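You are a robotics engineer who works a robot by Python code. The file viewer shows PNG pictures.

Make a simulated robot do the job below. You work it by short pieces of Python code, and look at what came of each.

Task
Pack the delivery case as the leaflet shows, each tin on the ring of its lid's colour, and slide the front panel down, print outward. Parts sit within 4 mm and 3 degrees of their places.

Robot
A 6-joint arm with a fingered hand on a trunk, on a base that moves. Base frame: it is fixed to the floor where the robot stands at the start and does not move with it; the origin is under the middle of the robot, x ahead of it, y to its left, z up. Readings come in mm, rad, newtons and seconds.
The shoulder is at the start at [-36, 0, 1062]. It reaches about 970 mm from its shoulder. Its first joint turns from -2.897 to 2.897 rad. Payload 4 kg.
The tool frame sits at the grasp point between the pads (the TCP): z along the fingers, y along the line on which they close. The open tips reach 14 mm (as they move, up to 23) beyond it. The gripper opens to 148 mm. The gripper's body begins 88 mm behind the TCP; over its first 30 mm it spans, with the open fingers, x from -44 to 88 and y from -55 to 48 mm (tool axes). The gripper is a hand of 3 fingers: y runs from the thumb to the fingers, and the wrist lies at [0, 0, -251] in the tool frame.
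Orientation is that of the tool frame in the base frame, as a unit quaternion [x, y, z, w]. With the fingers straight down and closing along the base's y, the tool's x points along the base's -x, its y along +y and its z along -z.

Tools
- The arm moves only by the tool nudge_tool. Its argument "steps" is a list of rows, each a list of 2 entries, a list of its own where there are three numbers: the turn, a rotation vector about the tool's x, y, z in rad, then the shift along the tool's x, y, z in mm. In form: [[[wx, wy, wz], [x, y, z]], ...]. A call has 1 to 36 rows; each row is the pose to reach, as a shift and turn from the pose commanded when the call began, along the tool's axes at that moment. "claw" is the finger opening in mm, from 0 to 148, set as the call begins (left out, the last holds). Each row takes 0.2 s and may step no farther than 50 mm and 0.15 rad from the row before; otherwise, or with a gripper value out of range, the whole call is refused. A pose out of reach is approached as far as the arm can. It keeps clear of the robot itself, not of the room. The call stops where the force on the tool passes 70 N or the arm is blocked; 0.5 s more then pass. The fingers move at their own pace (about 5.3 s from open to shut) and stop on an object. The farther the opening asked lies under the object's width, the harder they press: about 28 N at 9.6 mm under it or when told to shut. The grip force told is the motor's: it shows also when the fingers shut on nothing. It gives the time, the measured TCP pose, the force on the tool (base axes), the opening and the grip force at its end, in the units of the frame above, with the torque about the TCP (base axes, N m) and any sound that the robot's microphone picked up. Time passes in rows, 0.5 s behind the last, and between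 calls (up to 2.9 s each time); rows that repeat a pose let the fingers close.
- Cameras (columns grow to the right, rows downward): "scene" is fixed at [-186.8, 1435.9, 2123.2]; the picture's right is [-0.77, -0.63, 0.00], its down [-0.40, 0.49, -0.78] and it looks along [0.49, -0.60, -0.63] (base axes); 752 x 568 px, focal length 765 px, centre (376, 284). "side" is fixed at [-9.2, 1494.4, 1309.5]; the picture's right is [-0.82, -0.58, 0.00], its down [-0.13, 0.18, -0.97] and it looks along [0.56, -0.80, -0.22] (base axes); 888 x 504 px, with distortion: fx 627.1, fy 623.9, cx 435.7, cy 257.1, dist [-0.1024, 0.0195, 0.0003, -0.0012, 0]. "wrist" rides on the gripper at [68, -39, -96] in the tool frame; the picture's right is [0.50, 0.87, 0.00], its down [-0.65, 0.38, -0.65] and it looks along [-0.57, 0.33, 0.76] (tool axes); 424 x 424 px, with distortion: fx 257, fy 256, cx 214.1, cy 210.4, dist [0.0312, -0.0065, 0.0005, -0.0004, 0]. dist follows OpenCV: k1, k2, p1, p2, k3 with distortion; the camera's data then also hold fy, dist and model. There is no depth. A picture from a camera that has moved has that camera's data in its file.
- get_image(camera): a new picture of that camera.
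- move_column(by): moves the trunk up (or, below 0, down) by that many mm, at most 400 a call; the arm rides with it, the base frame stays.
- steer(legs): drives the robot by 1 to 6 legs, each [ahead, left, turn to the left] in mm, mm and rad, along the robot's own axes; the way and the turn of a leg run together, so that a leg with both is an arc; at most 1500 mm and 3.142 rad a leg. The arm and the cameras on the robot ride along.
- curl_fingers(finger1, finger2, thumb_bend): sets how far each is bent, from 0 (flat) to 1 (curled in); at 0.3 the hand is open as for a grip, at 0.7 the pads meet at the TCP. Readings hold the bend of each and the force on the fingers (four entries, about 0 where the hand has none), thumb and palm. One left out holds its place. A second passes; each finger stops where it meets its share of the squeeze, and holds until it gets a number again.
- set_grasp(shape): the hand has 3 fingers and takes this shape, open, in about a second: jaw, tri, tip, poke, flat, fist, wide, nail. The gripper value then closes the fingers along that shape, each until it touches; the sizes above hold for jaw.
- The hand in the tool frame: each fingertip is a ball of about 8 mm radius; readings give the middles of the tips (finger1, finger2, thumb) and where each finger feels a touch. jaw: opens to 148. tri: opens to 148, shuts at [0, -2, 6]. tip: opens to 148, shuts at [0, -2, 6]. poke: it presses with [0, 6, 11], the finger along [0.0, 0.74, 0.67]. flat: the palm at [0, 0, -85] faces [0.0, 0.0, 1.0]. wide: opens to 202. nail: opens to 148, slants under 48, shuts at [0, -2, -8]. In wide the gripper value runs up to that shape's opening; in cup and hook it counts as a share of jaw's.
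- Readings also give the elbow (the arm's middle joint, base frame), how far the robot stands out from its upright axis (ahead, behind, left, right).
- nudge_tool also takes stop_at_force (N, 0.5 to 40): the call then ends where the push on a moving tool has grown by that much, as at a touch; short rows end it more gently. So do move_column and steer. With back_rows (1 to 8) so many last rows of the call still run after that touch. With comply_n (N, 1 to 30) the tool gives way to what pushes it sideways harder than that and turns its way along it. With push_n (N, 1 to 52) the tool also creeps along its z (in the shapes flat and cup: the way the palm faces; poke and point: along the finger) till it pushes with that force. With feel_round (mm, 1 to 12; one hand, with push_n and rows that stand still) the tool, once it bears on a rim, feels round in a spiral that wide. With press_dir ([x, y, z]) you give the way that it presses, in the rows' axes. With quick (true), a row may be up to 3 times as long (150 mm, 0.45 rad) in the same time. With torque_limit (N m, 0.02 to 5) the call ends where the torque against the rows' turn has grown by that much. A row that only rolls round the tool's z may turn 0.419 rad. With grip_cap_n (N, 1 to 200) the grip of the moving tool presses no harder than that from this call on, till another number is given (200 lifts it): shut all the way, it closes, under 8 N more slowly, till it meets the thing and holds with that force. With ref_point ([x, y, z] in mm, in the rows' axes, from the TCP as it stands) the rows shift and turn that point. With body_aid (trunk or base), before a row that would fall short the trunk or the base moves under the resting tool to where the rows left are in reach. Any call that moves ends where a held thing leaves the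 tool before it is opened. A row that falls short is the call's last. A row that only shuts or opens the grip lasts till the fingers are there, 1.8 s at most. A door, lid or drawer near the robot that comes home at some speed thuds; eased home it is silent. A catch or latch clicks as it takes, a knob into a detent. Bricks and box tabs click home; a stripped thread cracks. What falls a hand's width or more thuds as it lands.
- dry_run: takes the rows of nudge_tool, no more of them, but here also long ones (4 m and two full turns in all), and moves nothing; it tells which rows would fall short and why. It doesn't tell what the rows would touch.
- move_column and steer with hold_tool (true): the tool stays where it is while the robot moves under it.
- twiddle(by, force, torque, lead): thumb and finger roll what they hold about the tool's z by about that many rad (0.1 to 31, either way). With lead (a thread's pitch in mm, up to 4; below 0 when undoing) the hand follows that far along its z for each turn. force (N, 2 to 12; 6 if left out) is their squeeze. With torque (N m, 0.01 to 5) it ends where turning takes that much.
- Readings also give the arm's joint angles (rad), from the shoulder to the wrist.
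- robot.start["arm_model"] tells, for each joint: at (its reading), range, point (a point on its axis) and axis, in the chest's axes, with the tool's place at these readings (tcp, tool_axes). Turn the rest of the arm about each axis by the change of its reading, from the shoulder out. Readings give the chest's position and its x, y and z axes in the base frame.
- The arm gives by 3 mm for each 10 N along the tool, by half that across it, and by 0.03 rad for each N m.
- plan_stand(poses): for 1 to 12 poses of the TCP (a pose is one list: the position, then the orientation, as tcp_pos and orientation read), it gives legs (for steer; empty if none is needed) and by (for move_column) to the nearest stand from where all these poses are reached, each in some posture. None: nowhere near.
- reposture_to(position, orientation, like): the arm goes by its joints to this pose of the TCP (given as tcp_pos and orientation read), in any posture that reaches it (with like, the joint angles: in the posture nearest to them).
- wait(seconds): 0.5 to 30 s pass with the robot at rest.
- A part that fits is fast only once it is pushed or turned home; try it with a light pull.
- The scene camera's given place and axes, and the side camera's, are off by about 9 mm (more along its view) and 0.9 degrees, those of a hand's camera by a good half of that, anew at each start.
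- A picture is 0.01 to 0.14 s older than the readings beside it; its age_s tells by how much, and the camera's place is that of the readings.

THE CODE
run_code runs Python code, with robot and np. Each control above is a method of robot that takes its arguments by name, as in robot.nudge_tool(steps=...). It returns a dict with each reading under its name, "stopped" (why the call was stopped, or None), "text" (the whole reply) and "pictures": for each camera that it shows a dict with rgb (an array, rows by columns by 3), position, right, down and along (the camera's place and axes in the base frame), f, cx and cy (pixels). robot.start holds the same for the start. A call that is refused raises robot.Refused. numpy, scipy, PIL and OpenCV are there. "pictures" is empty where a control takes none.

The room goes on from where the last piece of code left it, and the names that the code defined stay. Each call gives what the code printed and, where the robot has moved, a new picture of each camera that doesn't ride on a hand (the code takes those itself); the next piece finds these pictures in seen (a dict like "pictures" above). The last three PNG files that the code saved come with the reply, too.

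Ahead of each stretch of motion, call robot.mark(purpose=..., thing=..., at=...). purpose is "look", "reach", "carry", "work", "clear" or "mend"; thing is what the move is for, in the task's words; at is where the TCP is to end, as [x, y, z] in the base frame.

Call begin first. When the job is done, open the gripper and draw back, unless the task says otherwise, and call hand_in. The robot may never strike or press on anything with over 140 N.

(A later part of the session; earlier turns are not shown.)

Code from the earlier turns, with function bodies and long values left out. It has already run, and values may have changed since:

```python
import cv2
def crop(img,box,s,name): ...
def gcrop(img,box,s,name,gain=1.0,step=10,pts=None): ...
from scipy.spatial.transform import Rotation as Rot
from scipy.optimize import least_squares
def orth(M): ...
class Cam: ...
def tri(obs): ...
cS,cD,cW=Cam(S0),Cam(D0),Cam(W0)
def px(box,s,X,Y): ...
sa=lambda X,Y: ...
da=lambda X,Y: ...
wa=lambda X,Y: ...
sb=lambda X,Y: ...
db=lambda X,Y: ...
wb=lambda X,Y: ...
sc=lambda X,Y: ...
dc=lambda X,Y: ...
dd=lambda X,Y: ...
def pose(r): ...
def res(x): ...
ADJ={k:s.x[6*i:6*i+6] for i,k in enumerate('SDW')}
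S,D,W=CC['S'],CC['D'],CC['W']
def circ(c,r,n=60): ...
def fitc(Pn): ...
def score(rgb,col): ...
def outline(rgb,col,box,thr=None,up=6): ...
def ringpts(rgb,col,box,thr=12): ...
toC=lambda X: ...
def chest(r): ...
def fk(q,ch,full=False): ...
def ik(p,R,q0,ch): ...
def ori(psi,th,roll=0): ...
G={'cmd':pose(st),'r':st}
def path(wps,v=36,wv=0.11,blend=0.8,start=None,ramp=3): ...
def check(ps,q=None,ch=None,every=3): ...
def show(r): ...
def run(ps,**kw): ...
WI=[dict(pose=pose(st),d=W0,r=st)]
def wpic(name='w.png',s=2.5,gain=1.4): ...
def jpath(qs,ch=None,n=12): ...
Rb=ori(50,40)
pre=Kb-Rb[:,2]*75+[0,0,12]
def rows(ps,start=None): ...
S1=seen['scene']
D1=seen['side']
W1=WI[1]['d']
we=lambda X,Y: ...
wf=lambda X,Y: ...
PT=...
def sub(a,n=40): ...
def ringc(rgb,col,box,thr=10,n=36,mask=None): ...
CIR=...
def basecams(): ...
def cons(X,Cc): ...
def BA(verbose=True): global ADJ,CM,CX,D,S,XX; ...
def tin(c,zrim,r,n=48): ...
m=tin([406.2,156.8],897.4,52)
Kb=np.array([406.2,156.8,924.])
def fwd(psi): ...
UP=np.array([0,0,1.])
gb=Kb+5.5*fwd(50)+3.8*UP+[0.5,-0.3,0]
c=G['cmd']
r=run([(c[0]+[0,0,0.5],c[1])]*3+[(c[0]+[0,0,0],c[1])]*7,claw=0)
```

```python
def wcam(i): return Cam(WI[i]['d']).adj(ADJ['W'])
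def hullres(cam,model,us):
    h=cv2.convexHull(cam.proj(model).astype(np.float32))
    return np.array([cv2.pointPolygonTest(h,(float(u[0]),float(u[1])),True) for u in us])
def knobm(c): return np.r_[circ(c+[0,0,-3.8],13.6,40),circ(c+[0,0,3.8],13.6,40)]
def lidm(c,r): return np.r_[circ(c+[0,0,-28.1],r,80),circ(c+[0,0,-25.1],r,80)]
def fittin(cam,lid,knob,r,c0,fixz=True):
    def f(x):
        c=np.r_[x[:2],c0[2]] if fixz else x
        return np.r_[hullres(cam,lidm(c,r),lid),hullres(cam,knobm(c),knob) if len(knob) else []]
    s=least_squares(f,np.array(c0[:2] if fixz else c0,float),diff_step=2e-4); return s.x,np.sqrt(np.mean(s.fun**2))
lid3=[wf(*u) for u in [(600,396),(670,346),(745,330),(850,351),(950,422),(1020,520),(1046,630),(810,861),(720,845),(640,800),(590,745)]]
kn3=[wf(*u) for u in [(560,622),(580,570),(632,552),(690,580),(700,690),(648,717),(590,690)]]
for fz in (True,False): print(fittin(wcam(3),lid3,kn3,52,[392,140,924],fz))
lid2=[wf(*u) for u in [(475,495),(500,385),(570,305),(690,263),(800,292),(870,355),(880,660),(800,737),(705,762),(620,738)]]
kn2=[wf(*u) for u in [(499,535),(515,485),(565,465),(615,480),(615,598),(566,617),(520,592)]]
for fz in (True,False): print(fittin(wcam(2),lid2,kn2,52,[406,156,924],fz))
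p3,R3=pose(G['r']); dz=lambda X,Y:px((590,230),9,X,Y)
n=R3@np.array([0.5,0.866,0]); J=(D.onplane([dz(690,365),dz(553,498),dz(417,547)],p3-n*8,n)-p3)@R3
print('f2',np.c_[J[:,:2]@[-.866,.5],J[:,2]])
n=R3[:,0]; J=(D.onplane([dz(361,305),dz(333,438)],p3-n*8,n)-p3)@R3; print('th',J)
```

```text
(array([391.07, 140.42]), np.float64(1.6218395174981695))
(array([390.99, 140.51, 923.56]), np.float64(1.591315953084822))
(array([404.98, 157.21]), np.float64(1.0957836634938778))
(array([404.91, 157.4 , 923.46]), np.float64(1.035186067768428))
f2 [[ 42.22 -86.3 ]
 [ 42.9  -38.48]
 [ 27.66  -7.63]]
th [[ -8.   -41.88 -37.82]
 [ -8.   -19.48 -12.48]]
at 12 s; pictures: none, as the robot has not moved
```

```python
Kb=np.array([391.1,140.4,924.])
def kpose(K,psi,th,f,h): return (K+f*fwd(psi)+h*UP,ori(psi,th))
g=kpose(Kb+[0.6,0,0],60,23,-4.2,3.6)
ps=[G['cmd']]*2+path([(G['cmd'][0]*0.5+g[0]*0.5+[0,0,1.5],ori(54,32)),g],v=8,wv=0.06)
check(ps,every=4)
robot.mark(purpose='mend',thing='blue tin',at=g[0].tolist())
r=run(ps,claw=39); wpic()
def spic(cam,X,half,name,s=None,pts=None,gain=1.5):
    c={'side':D,'scene':S}[cam]; d=robot.get_image(camera=cam)['pictures'][cam]; u=c.proj(X).round().astype(int)
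    s=s or int(500/half); box=(u[0]-half,u[1]-half,u[0]+half,u[1]+half); print(name,cam,'box',tuple(map(int,box[:2])),'s',s)
    gcrop(d['rgb'],box,s,name,gain,pts=None if pts is None else c.proj(pts)); return d
spic('side',Kb,50,'a.png');
```

```text
0 [409. 160. 929.] [-0.04  0.18  0.    2.43  2.    0.67  0.43] e0.0 dq0.00 elb [ 129.    4. 1400.] wr [ 286.   13. 1089.]
4 [404. 154. 929.] [0.02 0.21 0.   2.45 1.99 0.8  0.34] e0.0 dq0.08 elb [ 141.   -3. 1394.] wr [ 279.   -8. 1075.]
8 [392. 139. 928.] [0.18 0.35 0.   2.45 1.86 1.11 0.19] e0.0 dq0.06 elb [ 182.  -29. 1368.] wr [ 274.  -56. 1033.]
10 [390. 137. 928.] [0.2  0.38 0.   2.44 1.84 1.16 0.17] e0.0 dq0.01 elb [ 189.  -35. 1362.] wr [ 274.  -63. 1026.]
t 14.9 stop None | tcp [390.3 136.4 926.9] err [ 0.7  -0.36 -0.7 ] [-0.16 -0.06 -0.09]
  F [0.3, -0.2, 0.7] T [0.0, 0.02, 0.01] gap 40.0 grip 0.1 ff [0.3, 0.2, 0.1, 0.0, 0.0, 0.0] bend [0.6, 0.6, 0.59]
  tips [[22.9, 12.9, 4.2], [-23.4, 12.8, 5.3], [-0.3, -27.7, 5.4]] q [0.197, 0.375, 0.0, 2.445, 1.84, 1.155, 0.164] base [-3.3, -1.6, -0.004]
   {'touch': [[26.7, 19.6, 10.4], None, None], "joints allow a turn about the tool's z of": [2.793, -3.142]}
wrist pic 4
a.png side box (586, 238) s 10
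at 15 s; pictures: scene, side, w.png, a.png
```

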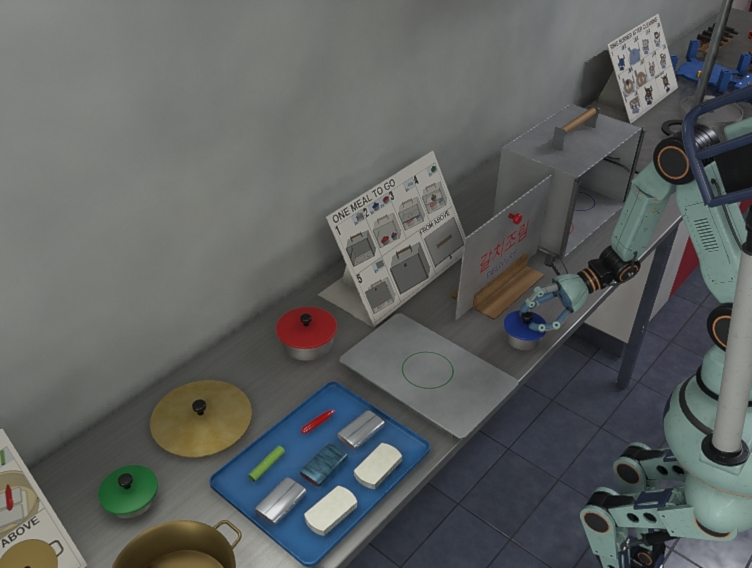

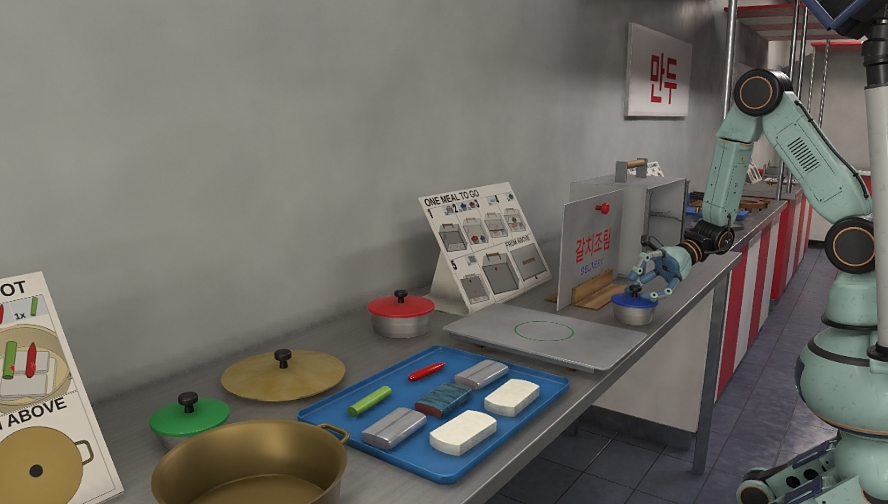

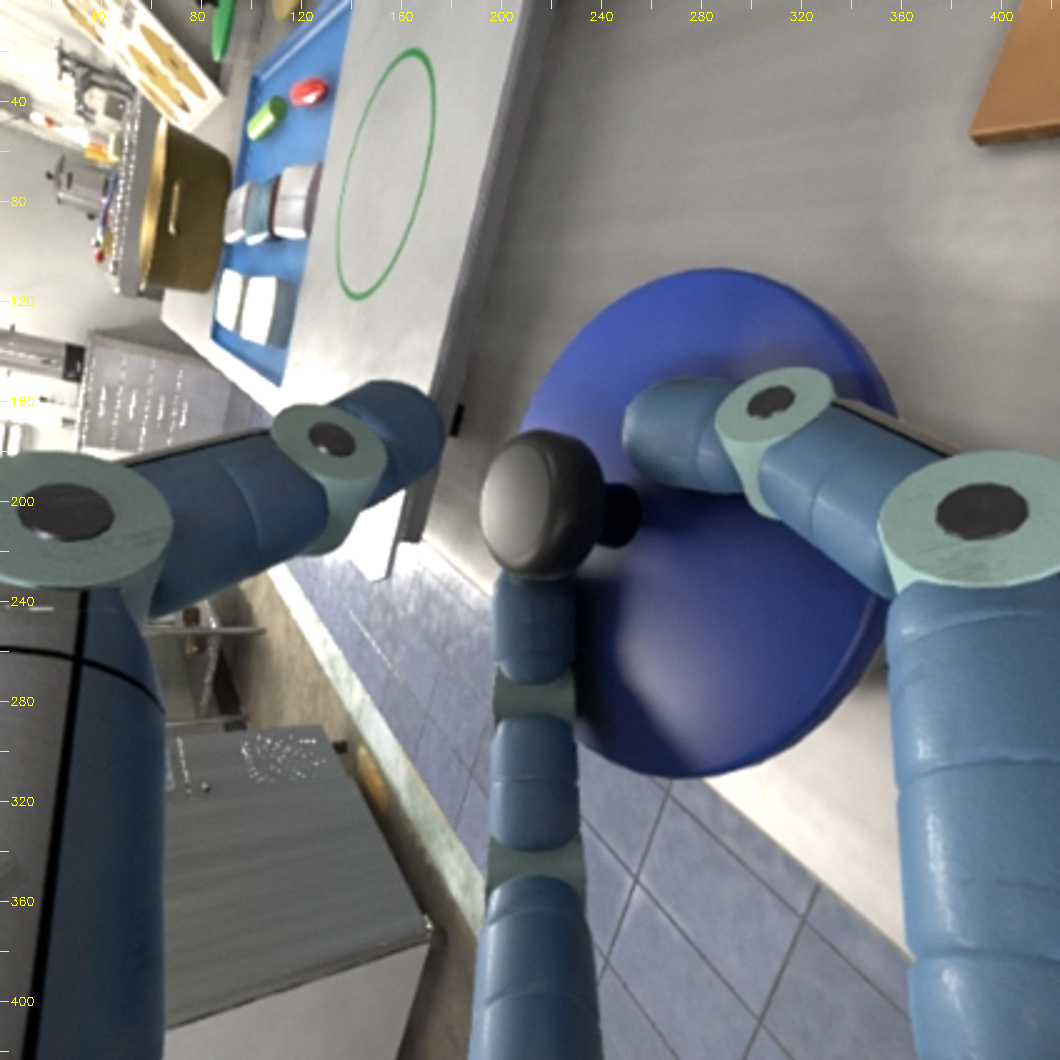

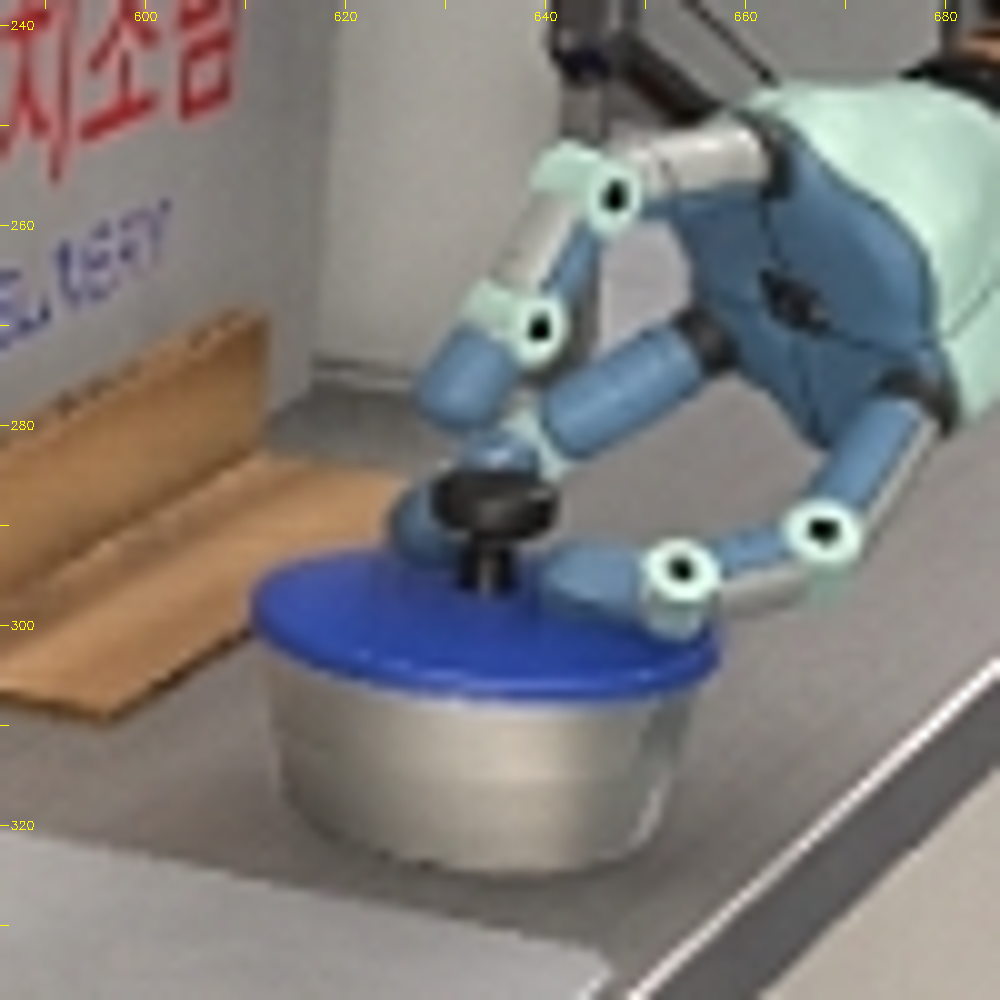

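```python
c=G['cmd']
r=run([(c[0]+[0,0,-0.6],c[1])]*4,claw=0,grip_cap_n=7); wpic()
spic('side',Kb,50,'a.png',pts=tin(Kb,897.4,52));
def rel(r,K,psi):
    p,R=pose(r); M=np.c_[fwd(psi),fwd(psi+90),UP]
    print('tips (f,l,h)',(p+np.array(r['fingertips'])@R.T-K)@M)
    for t in r.get('touch') or []:
        if t is not None: print('touch',(p+R@np.array(t)-K)@M)
rel(r,Kb,60)
```

```text
t 17.2 stop None | tcp [389.9 138.4 926.2] err [ 0.3   1.64 -0.8 ] [-0.16 -0.06 -0.09]
  F [0.5, 1.1, 0.1] T [-0.01, -0.03, -0.01] gap 19.0 grip 6.9 ff [4.5, 4.7, 0.1, 0.0, 5.8, 0.1] bend [0.65, 0.65, 0.66]
  tips [[15.8, 9.1, 5.0], [-14.7, 9.3, 5.6], [0.8, -12.9, 5.9]] q [0.195, 0.38, 0.0, 2.443, 1.841, 1.157, 0.161] base [-3.3, -1.6, -0.004]
   {'mean force': [0.5, 1.02, 0.34], 'touch': [[12.2, 5.2, 4.5], [-10.6, 4.4, 3.8], [-0.4, -8.1, 6.6]], "joints allow a turn about the tool's z of": [2.793, -3.142]}
wrist pic 5
a.png side box (586, 238) s 10
tips (f,l,h) [[ -1.33 -15.79  -8.1 ]
 [ -0.81  14.71  -8.59]
 [  8.16  -0.76  11.75]]
touch [ -0.25 -12.18  -4.32]
touch [-0.55 10.62 -3.36]
touch [6.92 0.44 7.06]
at 17 s; pictures: scene, side, w.png, a.png
```

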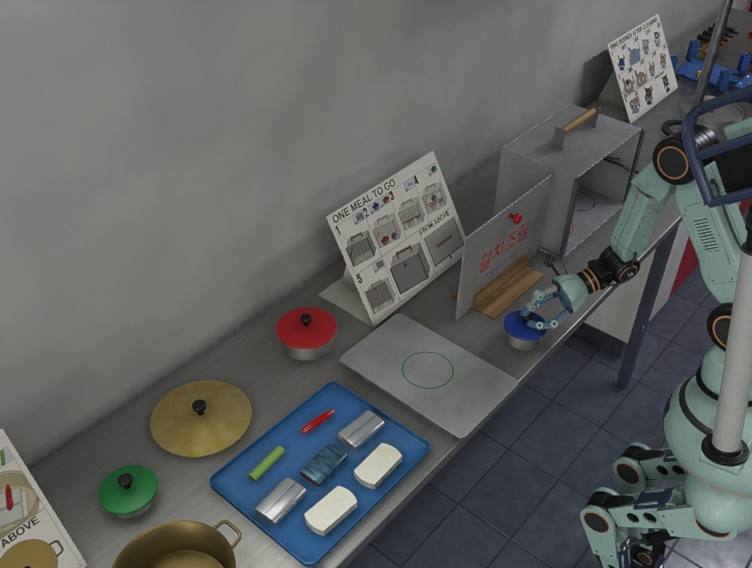

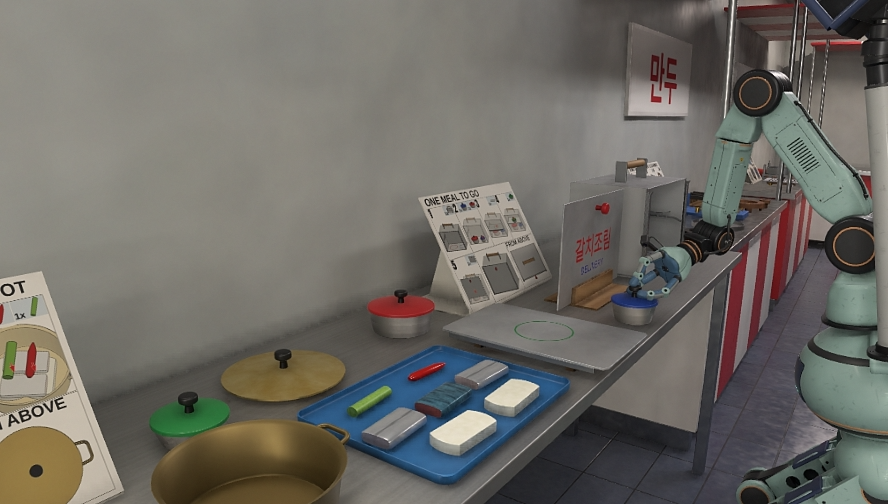

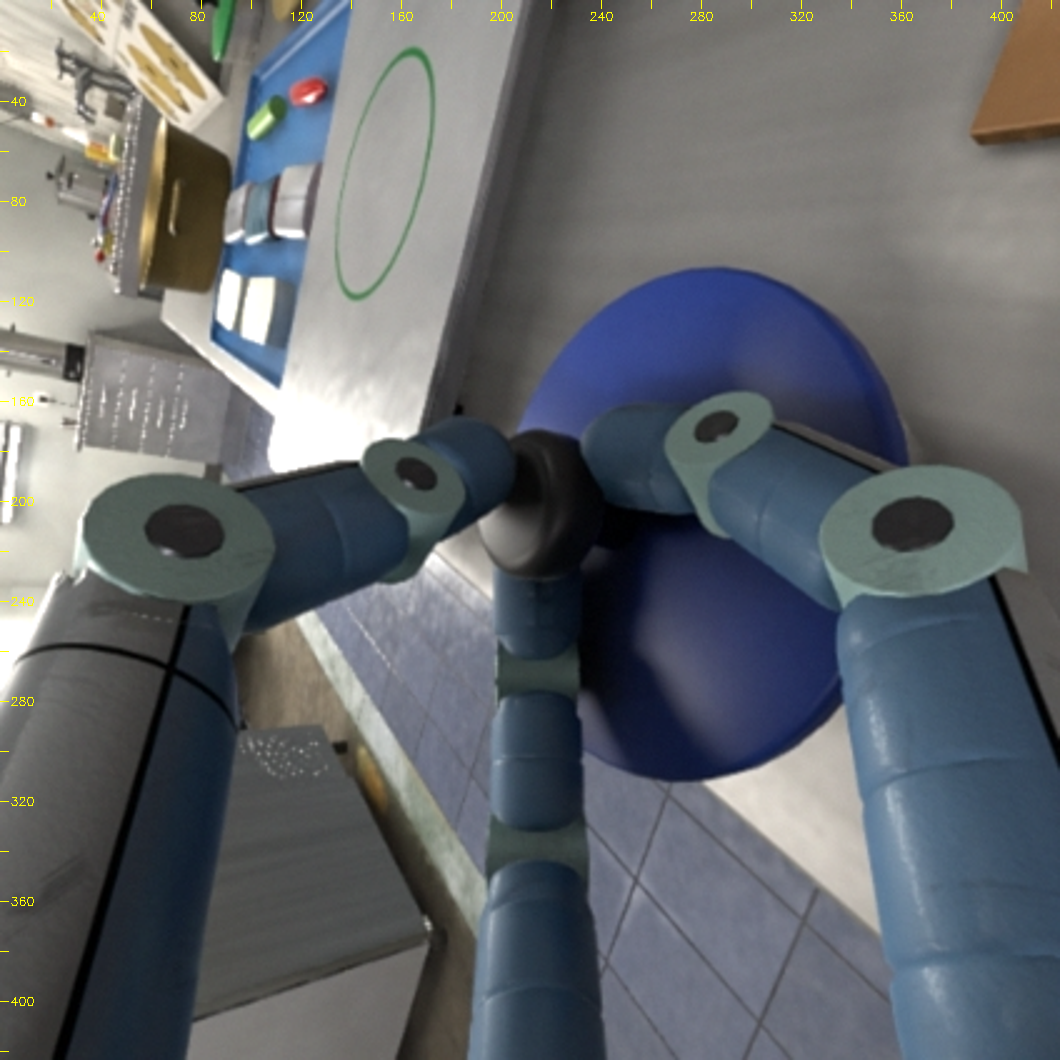

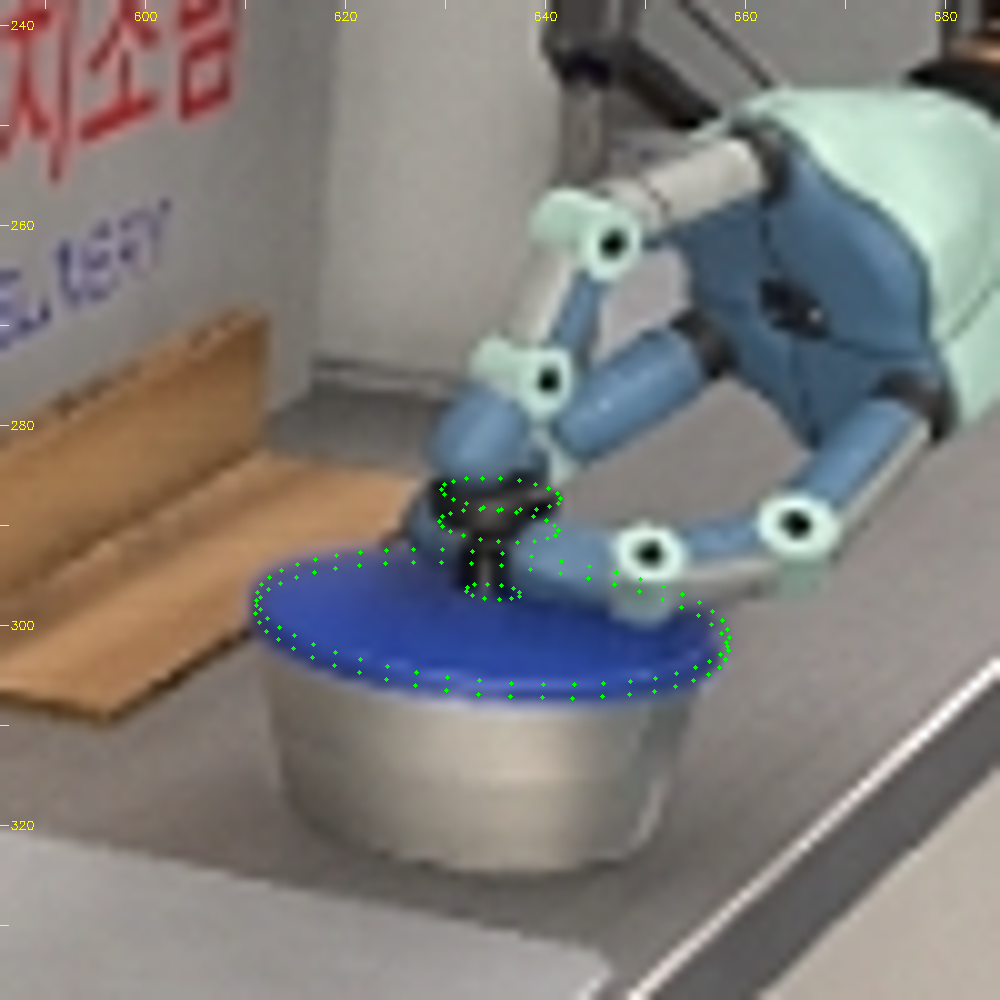

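```python
WI[0]['cmd']=WI[0]['pose']; WI[1]['cmd']=(pre,Rb); WI[2]['cmd']=(gb+[0,0,0.4],Rb); WI[3]['cmd']=WI[3]['pose']; WI[4]['cmd']=g; WI[5]['cmd']=G['cmd']
def wpic(name='w.png',s=2.5,gain=1.4):
    d=robot.get_image(camera='wrist')['pictures']['wrist']; WI.append(dict(pose=pose(G['r']),d=d,r=G['r'],cmd=G['cmd']))
    gcrop(d['rgb'],(0,0,424,424),s,name,gain,step=20); print('wrist pic',len(WI)-1); return d
gB=G['cmd']
robot.mark(purpose='carry',thing='blue tin',at=[580,-496,934])
r=run(path([(gB[0]+[0,-4,22],gB[1])],v=8)); wpic()
spic('side',Kb+[0,0,20],50,'a.png',pts=tin(Kb+[0,-4,0],897.4+22,52)); rel(r,Kb+[0,-4,22],60)
```

```text
t 18.9 stop None | tcp [389.8 132.8 948.5] err [ 0.2   0.04 -0.5 ] [-0.16 -0.06 -0.09]
  F [-0.1, 0.2, -3.2] T [0.0, -0.01, 0.02] gap 19.0 grip 7.3 ff [5.2, 6.2, 0.0, 0.0, 4.3, 0.1] bend [0.65, 0.65, 0.66]
  tips [[15.2, 10.7, 5.5], [-16.2, 9.4, 4.6], [0.3, -11.9, 4.9]] q [0.209, 0.307, 0.0, 2.449, 1.798, 1.145, 0.234] base [-3.3, -1.6, -0.004]
   {'touch': [[12.6, 4.5, 3.7], [-12.5, 5.3, 3.7], [-0.8, -6.7, 7.3]], "joints allow a turn about the tool's z of": [2.618, -3.142]}
wrist pic 6
a.png side box (586, 230) s 10
tips (f,l,h) [[ -2.93 -15.9   -9.47]
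 [ -3.2   15.5   -7.99]
 [  5.41  -0.97  11.52]]
touch [ -2.15 -13.29  -3.06]
touch [-2.42 11.81 -3.86]
touch [5.58 0.12 5.8 ]
at 19 s; pictures: scene, side, w.png, a.png
```

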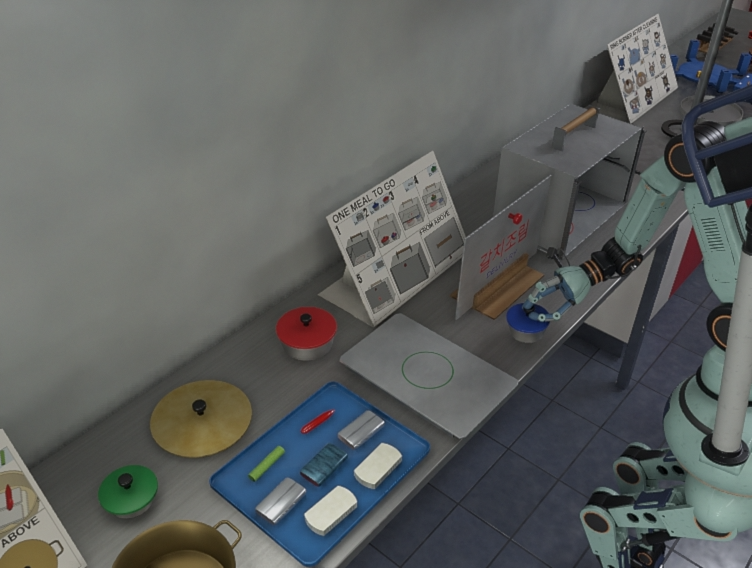

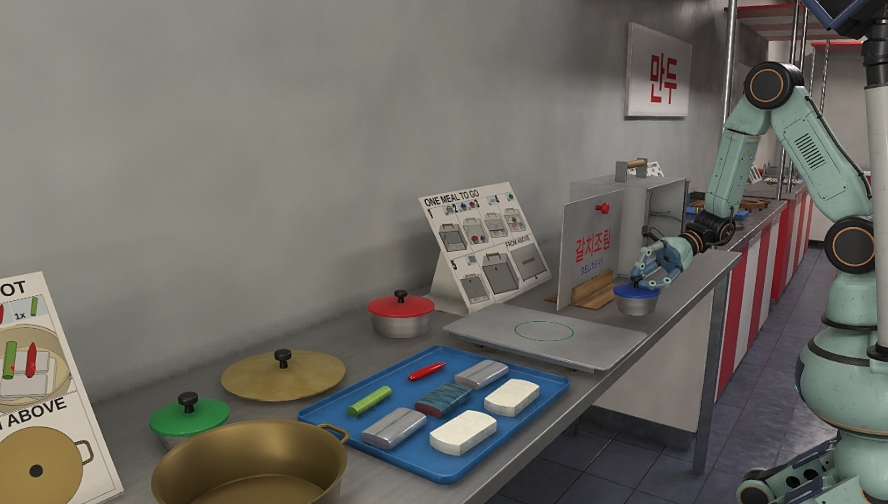

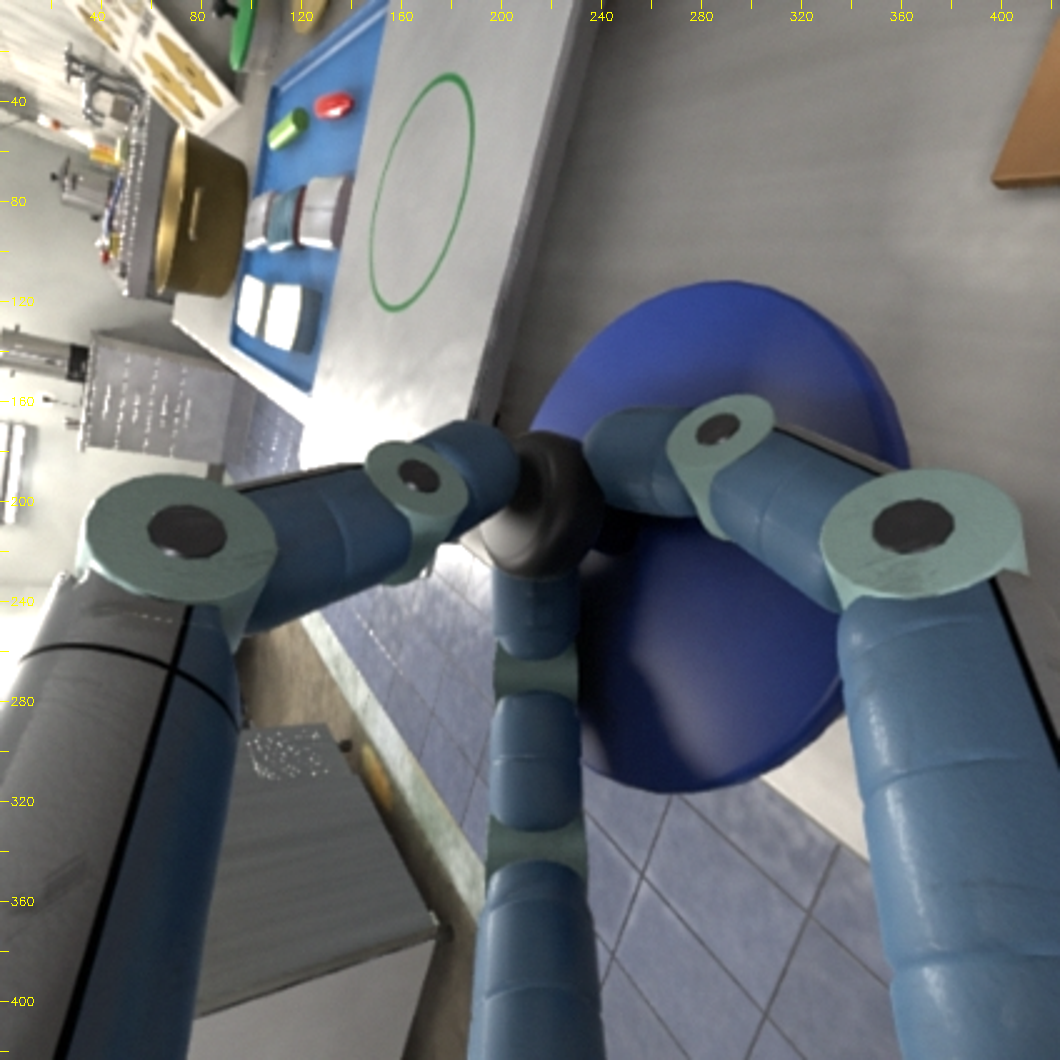

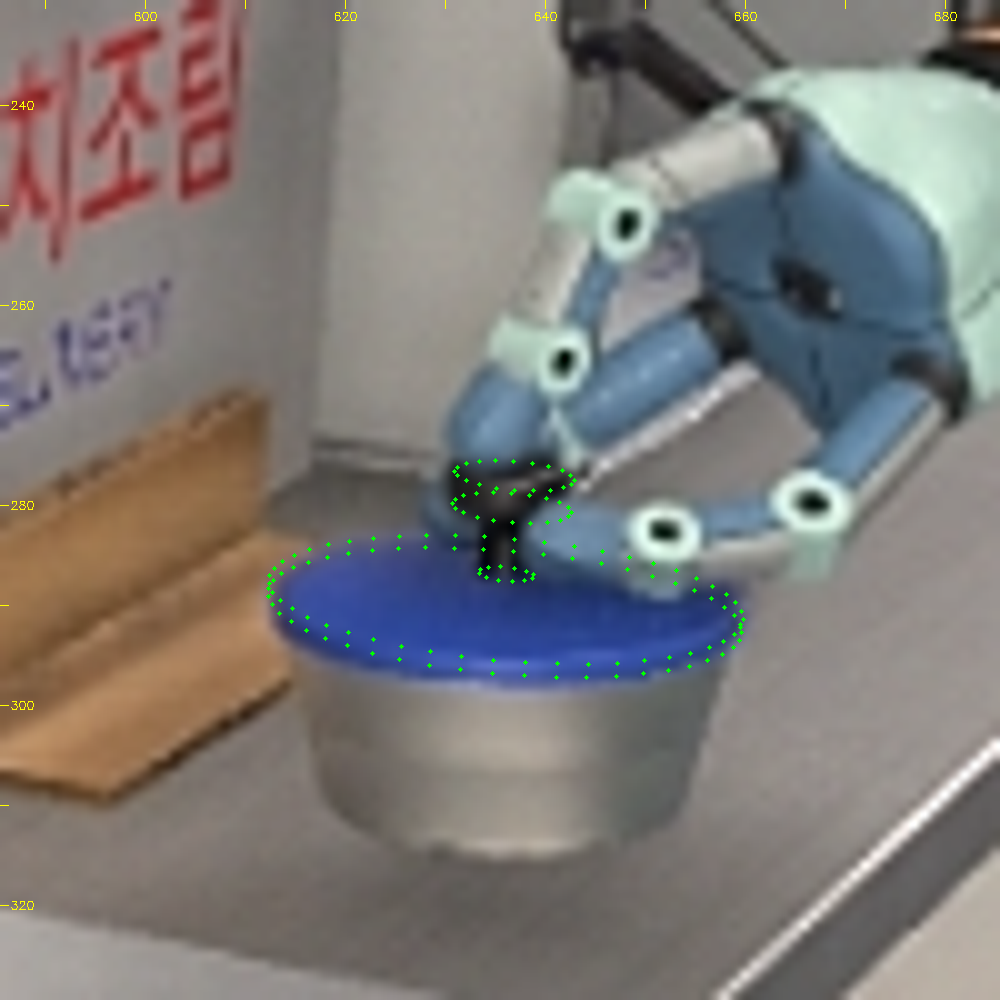

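```python
ringB=CX['ring_b'][:3].copy(); psiB=-22
preB=np.r_[(ringB-165*fwd(psiB))[:2],955]
ps=path([([385,-20,957],ori(38,23)),([385,-230,957],ori(8,23)),([392,-390,956],ori(-17,23)),(preB,ori(psiB,23))],v=28,wv=0.08,ramp=4,blend=1.2)
check(ps); dr=robot.dry_run(steps=rows(ps)); print(dr['text'])
if 'every row' in dr['text']:
    r=run(ps); wpic()
```

```text
0 [389. 129. 949.] [0.22 0.31 0.   2.45 1.79 1.15 0.23] e0.0 dq0.01 elb [ 168.  -33. 1377.] wr [ 272.  -70. 1047.]
3 [388.  77. 952.] [0.36 0.29 0.   2.5  1.8  1.18 0.22] e0.0 dq0.06 elb [ 157.  -50. 1382.] wr [ 246. -105. 1050.]
6 [386.  -6. 956.] [0.57 0.28 0.   2.53 1.81 1.21 0.21] e0.0 dq0.07 elb [ 141.  -75. 1386.] wr [ 209. -154. 1054.]
9 [385. -89. 957.] [0.74 0.3  0.   2.52 1.84 1.22 0.24] e0.0 dq0.05 elb [ 131.  -99. 1385.] wr [ 181. -198. 1055.]
12 [ 385. -172.  957.] [0.87 0.33 0.   2.47 1.9  1.21 0.28] e0.0 dq0.04 elb [ 123. -122. 1381.] wr [ 163. -237. 1055.]
15 [ 386. -255.  957.] [0.96 0.37 0.   2.4  2.01 1.17 0.33] e0.0 dq0.04 elb [ 119. -141. 1375.] wr [ 156. -271. 1055.]
18 [ 390. -338.  956.] [0.99 0.41 0.   2.31 2.17 1.08 0.38] e0.0 dq0.06 elb [ 121. -156. 1367.] wr [ 162. -303. 1054.]
21 [ 413. -410.  955.] [0.97 0.47 0.   2.16 2.33 0.96 0.43] e0.0 dq0.05 elb [ 133. -169. 1353.] wr [ 195. -334. 1053.]
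24 [ 431. -434.  955.] [0.95 0.5  0.   2.08 2.39 0.89 0.45] e0.0 dq0.01 elb [ 142. -174. 1345.] wr [ 217. -348. 1053.]
every row is in reach
fingertips at the last pose, as now bent (base frame): [[426.0, -448.0, 944.0], [438.0, -419.0, 945.0], [440.0, -437.0, 964.0]]
t 24.4 stop None | tcp [ 429.5 -434.   954.6] err [-1.88  0.18 -0.4 ] [0.02 0.14 0.01]
  F [-0.6, -0.3, -2.3] T [-0.05, 0.01, 0.0] gap 18.1 grip 6.9 ff [5.0, 5.8, 0.1, 0.1, 4.6, 0.0] bend [0.65, 0.65, 0.66]
  tips [[15.0, 9.9, 6.5], [-16.2, 8.0, 4.7], [0.3, -11.9, 4.9]] q [0.948, 0.506, 0.0, 2.084, 2.384, 0.892, 0.449] base [-3.3, -1.6, -0.004]
   {'touch': [[12.3, 5.0, 4.9], [-12.5, 3.9, 3.9], [-0.5, -6.5, 6.6]], "joints allow a turn about the tool's z of": [2.443, -3.316]}
wrist pic 7
at 24 s; pictures: scene, side, w.png
```

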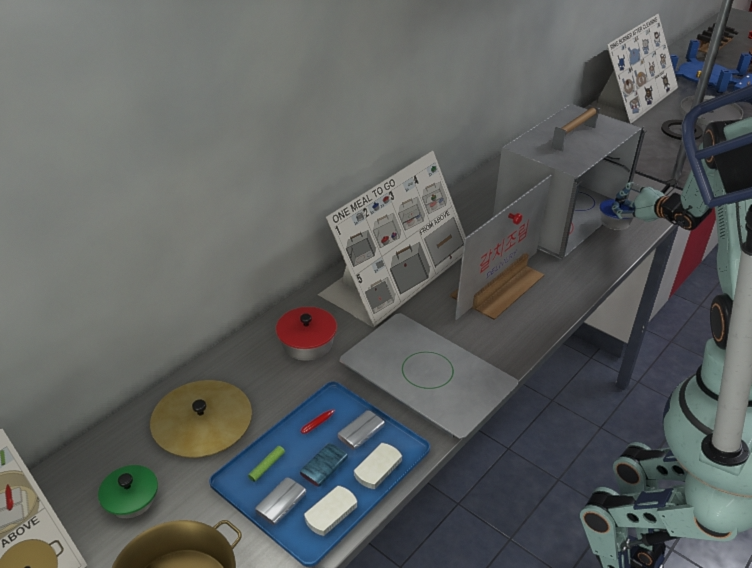

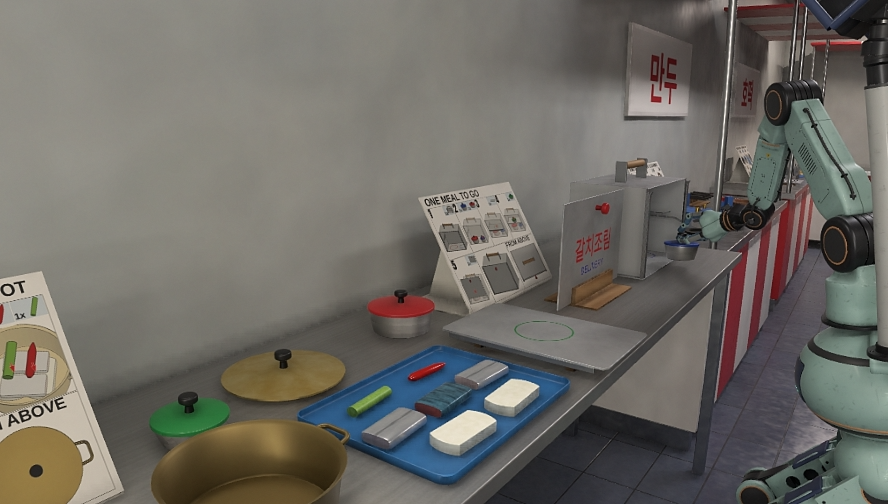

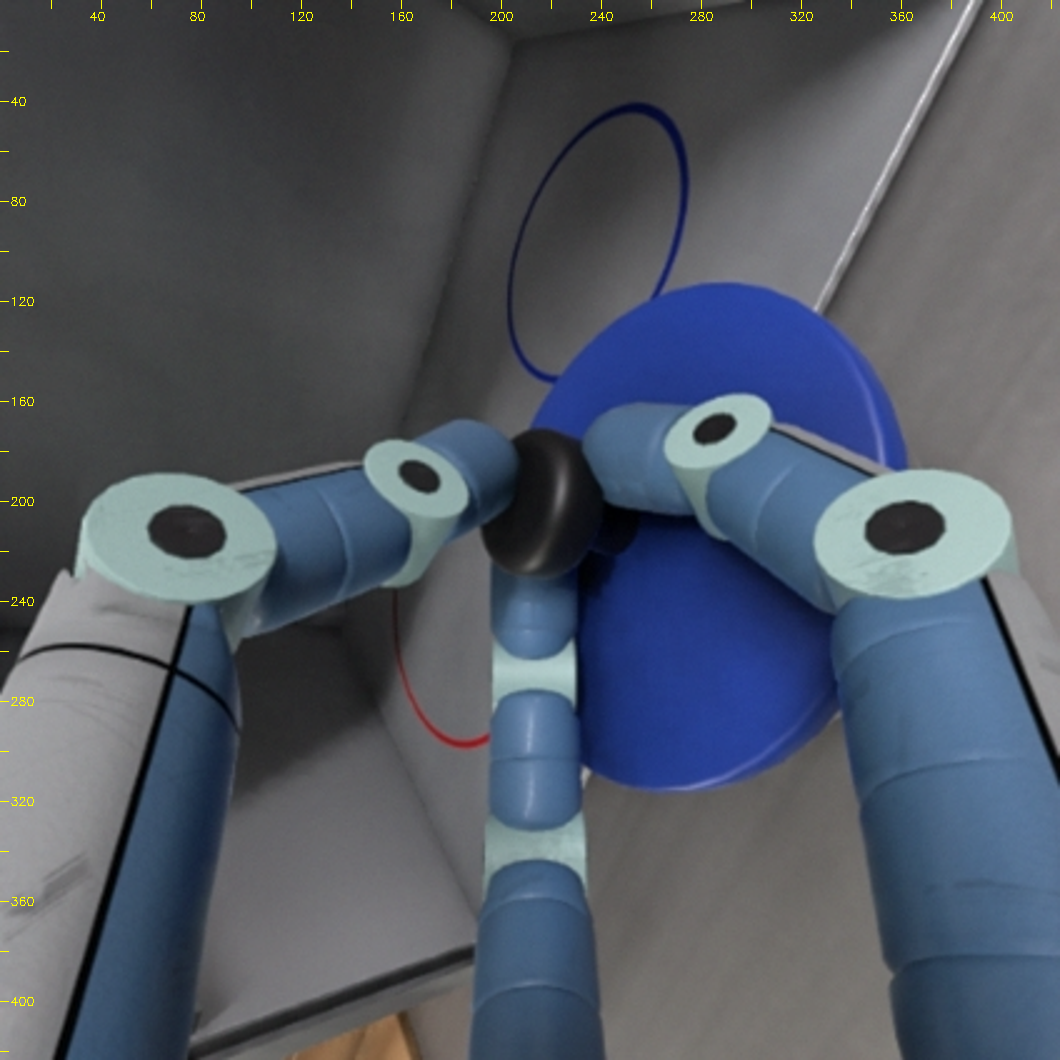

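```python
TC=np.mean([w_['pose'][1].T@(Cam(w_['d']).p-w_['pose'][0]) for w_ in WI],axis=0); RC=orth(np.mean([w_['pose'][1].T@Cam(w_['d']).R for w_ in WI],axis=0)); print(TC,RC.T.round(4).tolist())
def wraw(i,wc=0.6):
    w_=WI[i]; c=Cam(w_['d']); p,R=w_['cmd']; wc=w_.get('wc',wc)
    c.p=(1-wc)*c.p+wc*(p+R@TC); c.R=orth((1-wc)*c.R+wc*(R@RC)); return c
def wcam(i): return wraw(i).adj(ADJ['W'])
def basecams():
    B={'S':cS,'D':cD}
    for i in range(len(WI)): B['W%d'%i]=wraw(i)
    return B
from scipy.ndimage import map_coordinates
def ringtrace(cam,col,c,r,n=48,hw=6,thr=10,mask=None):
    sc_=score(cam.rgb,col); a=cam.proj(circ(c,r,n)); t=cam.proj(circ(c,r,n*50))[1::50]-a; t/=np.linalg.norm(t,axis=1)[:,None]; nn=np.c_[t[:,1],-t[:,0]]; out=[]
    s_=np.arange(-hw,hw+.01,.25); H,W_=sc_.shape
    for p,d in zip(a,nn):
        q=p+s_[:,None]*d
        if q.min()<0 or q[:,0].max()>W_-1 or q[:,1].max()>H-1: continue
        v=map_coordinates(sc_,[q[:,1],q[:,0]],order=1); base=max(v[:4].mean(),v[-4:].mean()); v=v-base
        if base>10 or v.max()<thr: continue
        w_=np.clip(v-0.4*v.max(),0,None); u=p+d*(s_@w_)/w_.sum()
        if mask is None or mask(u): out.append(u)
    return np.array(out)
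c7=wcam(7)
CIR['ring_b']['obs']['W7']=ringtrace(c7,'b',CX['ring_b'][:3],CX['ring_b'][3],hw=8,mask=lambda u:u[1]<150)
CIR['ring_r']['obs']['W7']=ringtrace(c7,'r',CX['ring_r'][:3],CX['ring_r'][3],hw=8)
CIR['ring_b']['obs']['S']=ringtrace(S,'b',CX['ring_b'][:3],CX['ring_b'][3],n=30,hw=4,thr=6,mask=lambda u:u[0]>579)
for i in (2,4,6): CIR['ring_g']['obs']['W%d'%i]=ringtrace(wcam(i),'g',CX['ring_g'][:3],CX['ring_g'][3],n=24)
PT['stand_FL'].update(W2=wf(909,143),W4=wf(970,133),W6=wf(991,178))
print({k:{c:len(u) for c,u in v['obs'].items()} for k,v in CIR.items()})
gcrop(WI[7]['d']['rgb'],(130,20,330,320),3.5,'a.png',1.6,pts=np.r_[CIR['ring_b']['obs']['W7'],CIR['ring_r']['obs']['W7']])
BA()
```

```text
[ 67.06 -38.93 -96.45] [[0.5008, 0.8656, 0.0003], [-0.6553, 0.3794, -0.6531], [-0.5654, 0.3269, 0.7572]]
{'ring_g': {'S': 36, 'D': 36, 'W1': 36, 'W0': 35, 'W2': 24, 'W4': 20, 'W6': 21}, 'ring_r': {'W0': 26, 'W7': 11}, 'ring_b': {'W0': 25, 'W7': 28, 'S': 8}, 'lid_b': {'S': 24, 'W0': 24, 'W1': 12}}
case_top_FL [ 485.98 -213.91 1108.27] {'S': 0.7, 'D': 0.2, 'W0': 0.6}
case_top_BL [ 714.22 -222.17 1108.37] {'S': 0.5, 'D': 0.2, 'W0': 0.2}
case_top_FR [ 471.1  -579.21 1108.42] {'S': 0.7, 'D': 0.3}
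case_floor_FR [ 466.3  -577.13  858.7 ] {'S': 0.3, 'D': 0.6, 'W0': 0.5}
panel_TL [ 550.99  192.68 1107.49] {'S': 0.3, 'D': 0.4, 'W0': 0.6}
panel_TR [ 541.93 -184.49 1107.4 ] {'S': 0.2, 'D': 0.5, 'W0': 0.4}
panel_BL [556.74 188.07 852.88] {'S': 0.1, 'D': 0.1}
panel_knob [ 523.22    4.61 1077.37] {'S': 0.0, 'D': 0.1, 'W0': 0.1}
stand_FR [ 477.84 -113.8   854.58] {'S': 0.3, 'W0': 0.2}
stand_FL [484.52 125.94 854.66] {'S': 0.3, 'D': 0.8, 'W0': 0.7, 'W1': 0.5, 'W2': 0.1, 'W4': 0.2, 'W6': 0.1}
blue_knob [405.92 156.22 924.95] {'S': 0.2, 'D': 0.1, 'W0': 0.9, 'W1': 0.2}
red_knob [785.04 489.05 932.69] {'S': 0.3, 'D': 0.4, 'W0': 0.3}
green_knob [ 744.41 1032.98  913.33] {'S': 0.1, 'D': 0.1}
leaf_TL [ 846.78  342.96 1114.05] {'S': 0.2, 'D': 0.2, 'W0': 0.2}
leaf_TR [ 841.99  -78.52 1114.1 ] {'S': 0.2, 'D': 0.4, 'W0': 0.4}
shelf_a [669.26 504.62 879.86] {'S': 0.4, 'D': 0.4, 'W0': 0.9}
shelf_b [664.03 283.29 880.04] {'S': 0.9, 'D': 0.8}
shelf_c [313.96 292.6  879.59] {'S': 0.7, 'D': 0.6, 'W1': 0.6}
shelf_d [319.36 517.11 880.01] {'S': 0.3, 'D': 0.3}
sph W1 [ 0.05 -0.04 -0.51 -0.78 -0.19  0.48  0.57]
sph W1 [-0.12  0.09 -0.04 -0.37  0.49  1.05]
sph W1 [ 0.89  0.02 -0.66 -0.65 -0.34  0.82]
sph W0 [-0.66 -1.1  -0.52  0.25  1.23]
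sph W0 [ 0.09 -0.04 -0.29 -0.03  0.09]
sph W0 [ 0.55  0.49  0.18 -0.18 -0.68]
ring_g [492.17 398.88 880.06  57.43] S 0.11
ring_g [492.17 398.88 880.06  57.43] D 0.18
ring_g [492.17 398.88 880.06  57.43] W1 0.07
ring_g [492.17 398.88 880.06  57.43] W0 0.21
ring_g [492.17 398.88 880.06  57.43] W2 0.1
ring_g [492.17 398.88 880.06  57.43] W4 0.12
ring_g [492.17 398.88 880.06  57.43] W6 0.16
ring_r [ 588.88 -325.99  858.7    72.71] W0 0.06
ring_r [ 588.88 -325.99  858.7    72.71] W7 0.05
ring_b [ 583.87 -495.48  858.75   53.66] W0 0.16
ring_b [ 583.87 -495.48  858.75   53.66] W7 0.07
ring_b [ 583.87 -495.48  858.75   53.66] S 0.12
lid_b [406.21 157.09 897.33  52.74] S 0.4
lid_b [406.21 157.09 897.33  52.74] W0 0.45
lid_b [406.21 157.09 897.33  52.74] W1 1.03
cost 59.02478461799566 rb 8.548048773387459
[[-0.68 -4.25 -2.36 -0.12  0.41 -0.65]
 [ 1.71 -0.03  1.89 -0.29  0.09 -0.16]
 [-0.04 -1.89  7.18  0.29  0.13  0.17]]
[[-0.35  0.3   0.29 -0.07 -0.01 -0.05]
 [-0.04  0.02  0.17 -0.04 -0.05  0.01]
 [-0.16  0.04 -0.15 -0.01 -0.07 -0.04]
 [-0.    0.    0.   -0.   -0.   -0.  ]
 [ 0.29 -0.19 -0.19  0.08  0.07  0.03]
 [ 0.    0.   -0.   -0.    0.    0.  ]
 [ 0.16 -0.08 -0.01  0.04  0.05  0.04]
 [ 0.07 -0.06 -0.05  0.02  0.01  0.01]]
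at 24 s; pictures: a.png
```

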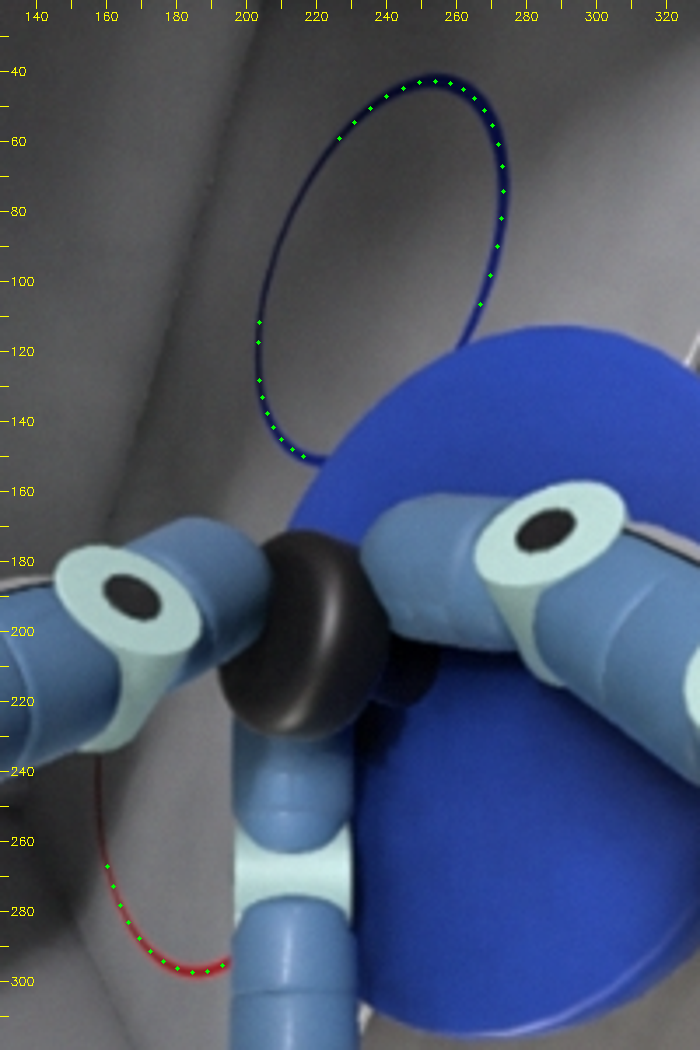

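```python
def knobm0(): return np.r_[circ([0,0,-5],11.5,40),circ([0,0,-2.5],14,40),circ([0,0,2.5],14,40),circ([0,0,5],11.5,40)]
def lidm0(r): return np.r_[circ([0,0,-28.5],r,80),circ([0,0,-25],r,80),circ([0,0,-22],r*0.7,40)]
def fittilt(cam,lid,knob,r,c0,free_r=False,level=False):
    def f(x):
        R=Rot.from_rotvec([x[3]/100,x[4]/100,0]).as_matrix(); c=np.array(c0)+x[:3]
        return np.r_[hullres(cam,c+lidm0(r+x[5])@R.T,lid),hullres(cam,c+knobm0()@R.T,knob),x[5]*(0.01 if free_r else 50),x[3:5]*(50 if level else 0.001)]
    def jac(x): return np.array([(f(x+d)-f(x-d))/0.1 for d in np.eye(6)*0.05]).T
    s=least_squares(f,np.zeros(6),jac=jac); R=Rot.from_rotvec([s.x[3]/100,s.x[4]/100,0]).as_matrix()
    return np.array(c0)+s.x[:3],R[:,2],r+s.x[5],np.sqrt(np.mean(s.fun**2))
lid5=[wf(*u) for u in [(530,410),(580,337),(640,288),(715,267),(800,290),(865,355),(900,430),(815,718),(750,765),(680,780),(610,765)]]
kn5=[wf(*u) for u in [(540,429),(572,440),(602,512),(588,553),(540,579),(497,560),(480,525)]]
lid4=[wf(*u) for u in [(530,413),(580,340),(640,289),(715,268),(800,293),(865,358),(890,402),(870,630),(815,714),(750,763),(680,777),(610,762)]]
kn4=[wf(*u) for u in [(540,430),(580,448),(604,500),(588,553),(540,579),(497,558),(481,505),(497,455)]]
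lid7=[wf(*u) for u in [(540,410),(590,344),(650,299),(722,282),(800,302),(865,365),(898,432),(815,736),(750,777),(680,790),(610,777)]]
kn7=[wf(*u) for u in [(542,429),(574,440),(603,512),(589,552),(541,577),(499,559),(483,527)]]
print(fittilt(wcam(4),lid4,kn4,52,Kb,True,True)); print(fittilt(wcam(4),lid4,kn4,52,Kb))
for i,l,k,psi in ((5,lid5,kn5,60),(7,lid7,kn7,psiB)):
    c,a,r_,e=fittilt(wcam(i),l,k,52,WI[i]['cmd'][0]+4*fwd(psi)-3*UP); M=np.c_[fwd(psi),fwd(psi+90),UP]
    print(i,c,(c-WI[i]['cmd'][0])@M,np.degrees(a@M)[:2],e)
```

```text
(array([391.84, 138.68, 926.32]), array([0., 0., 1.]), np.float64(50.36682094656212), np.float64(1.1869334720442373))
(array([391.33, 141.76, 923.96]), array([-0.  ,  0.03,  1.  ]), np.float64(51.99817487568964), np.float64(1.1948991623197367))
5 [391.16 141.   923.44] [ 4.46  0.77 -3.56] [0.84 0.35] 1.0027598617808007
7 [ 434.29 -435.02  951.06] [ 3.01  0.32 -3.94] [ 3.15 -2.14] 0.7872428794144937
at 24 s; pictures: none, as the robot has not moved
```

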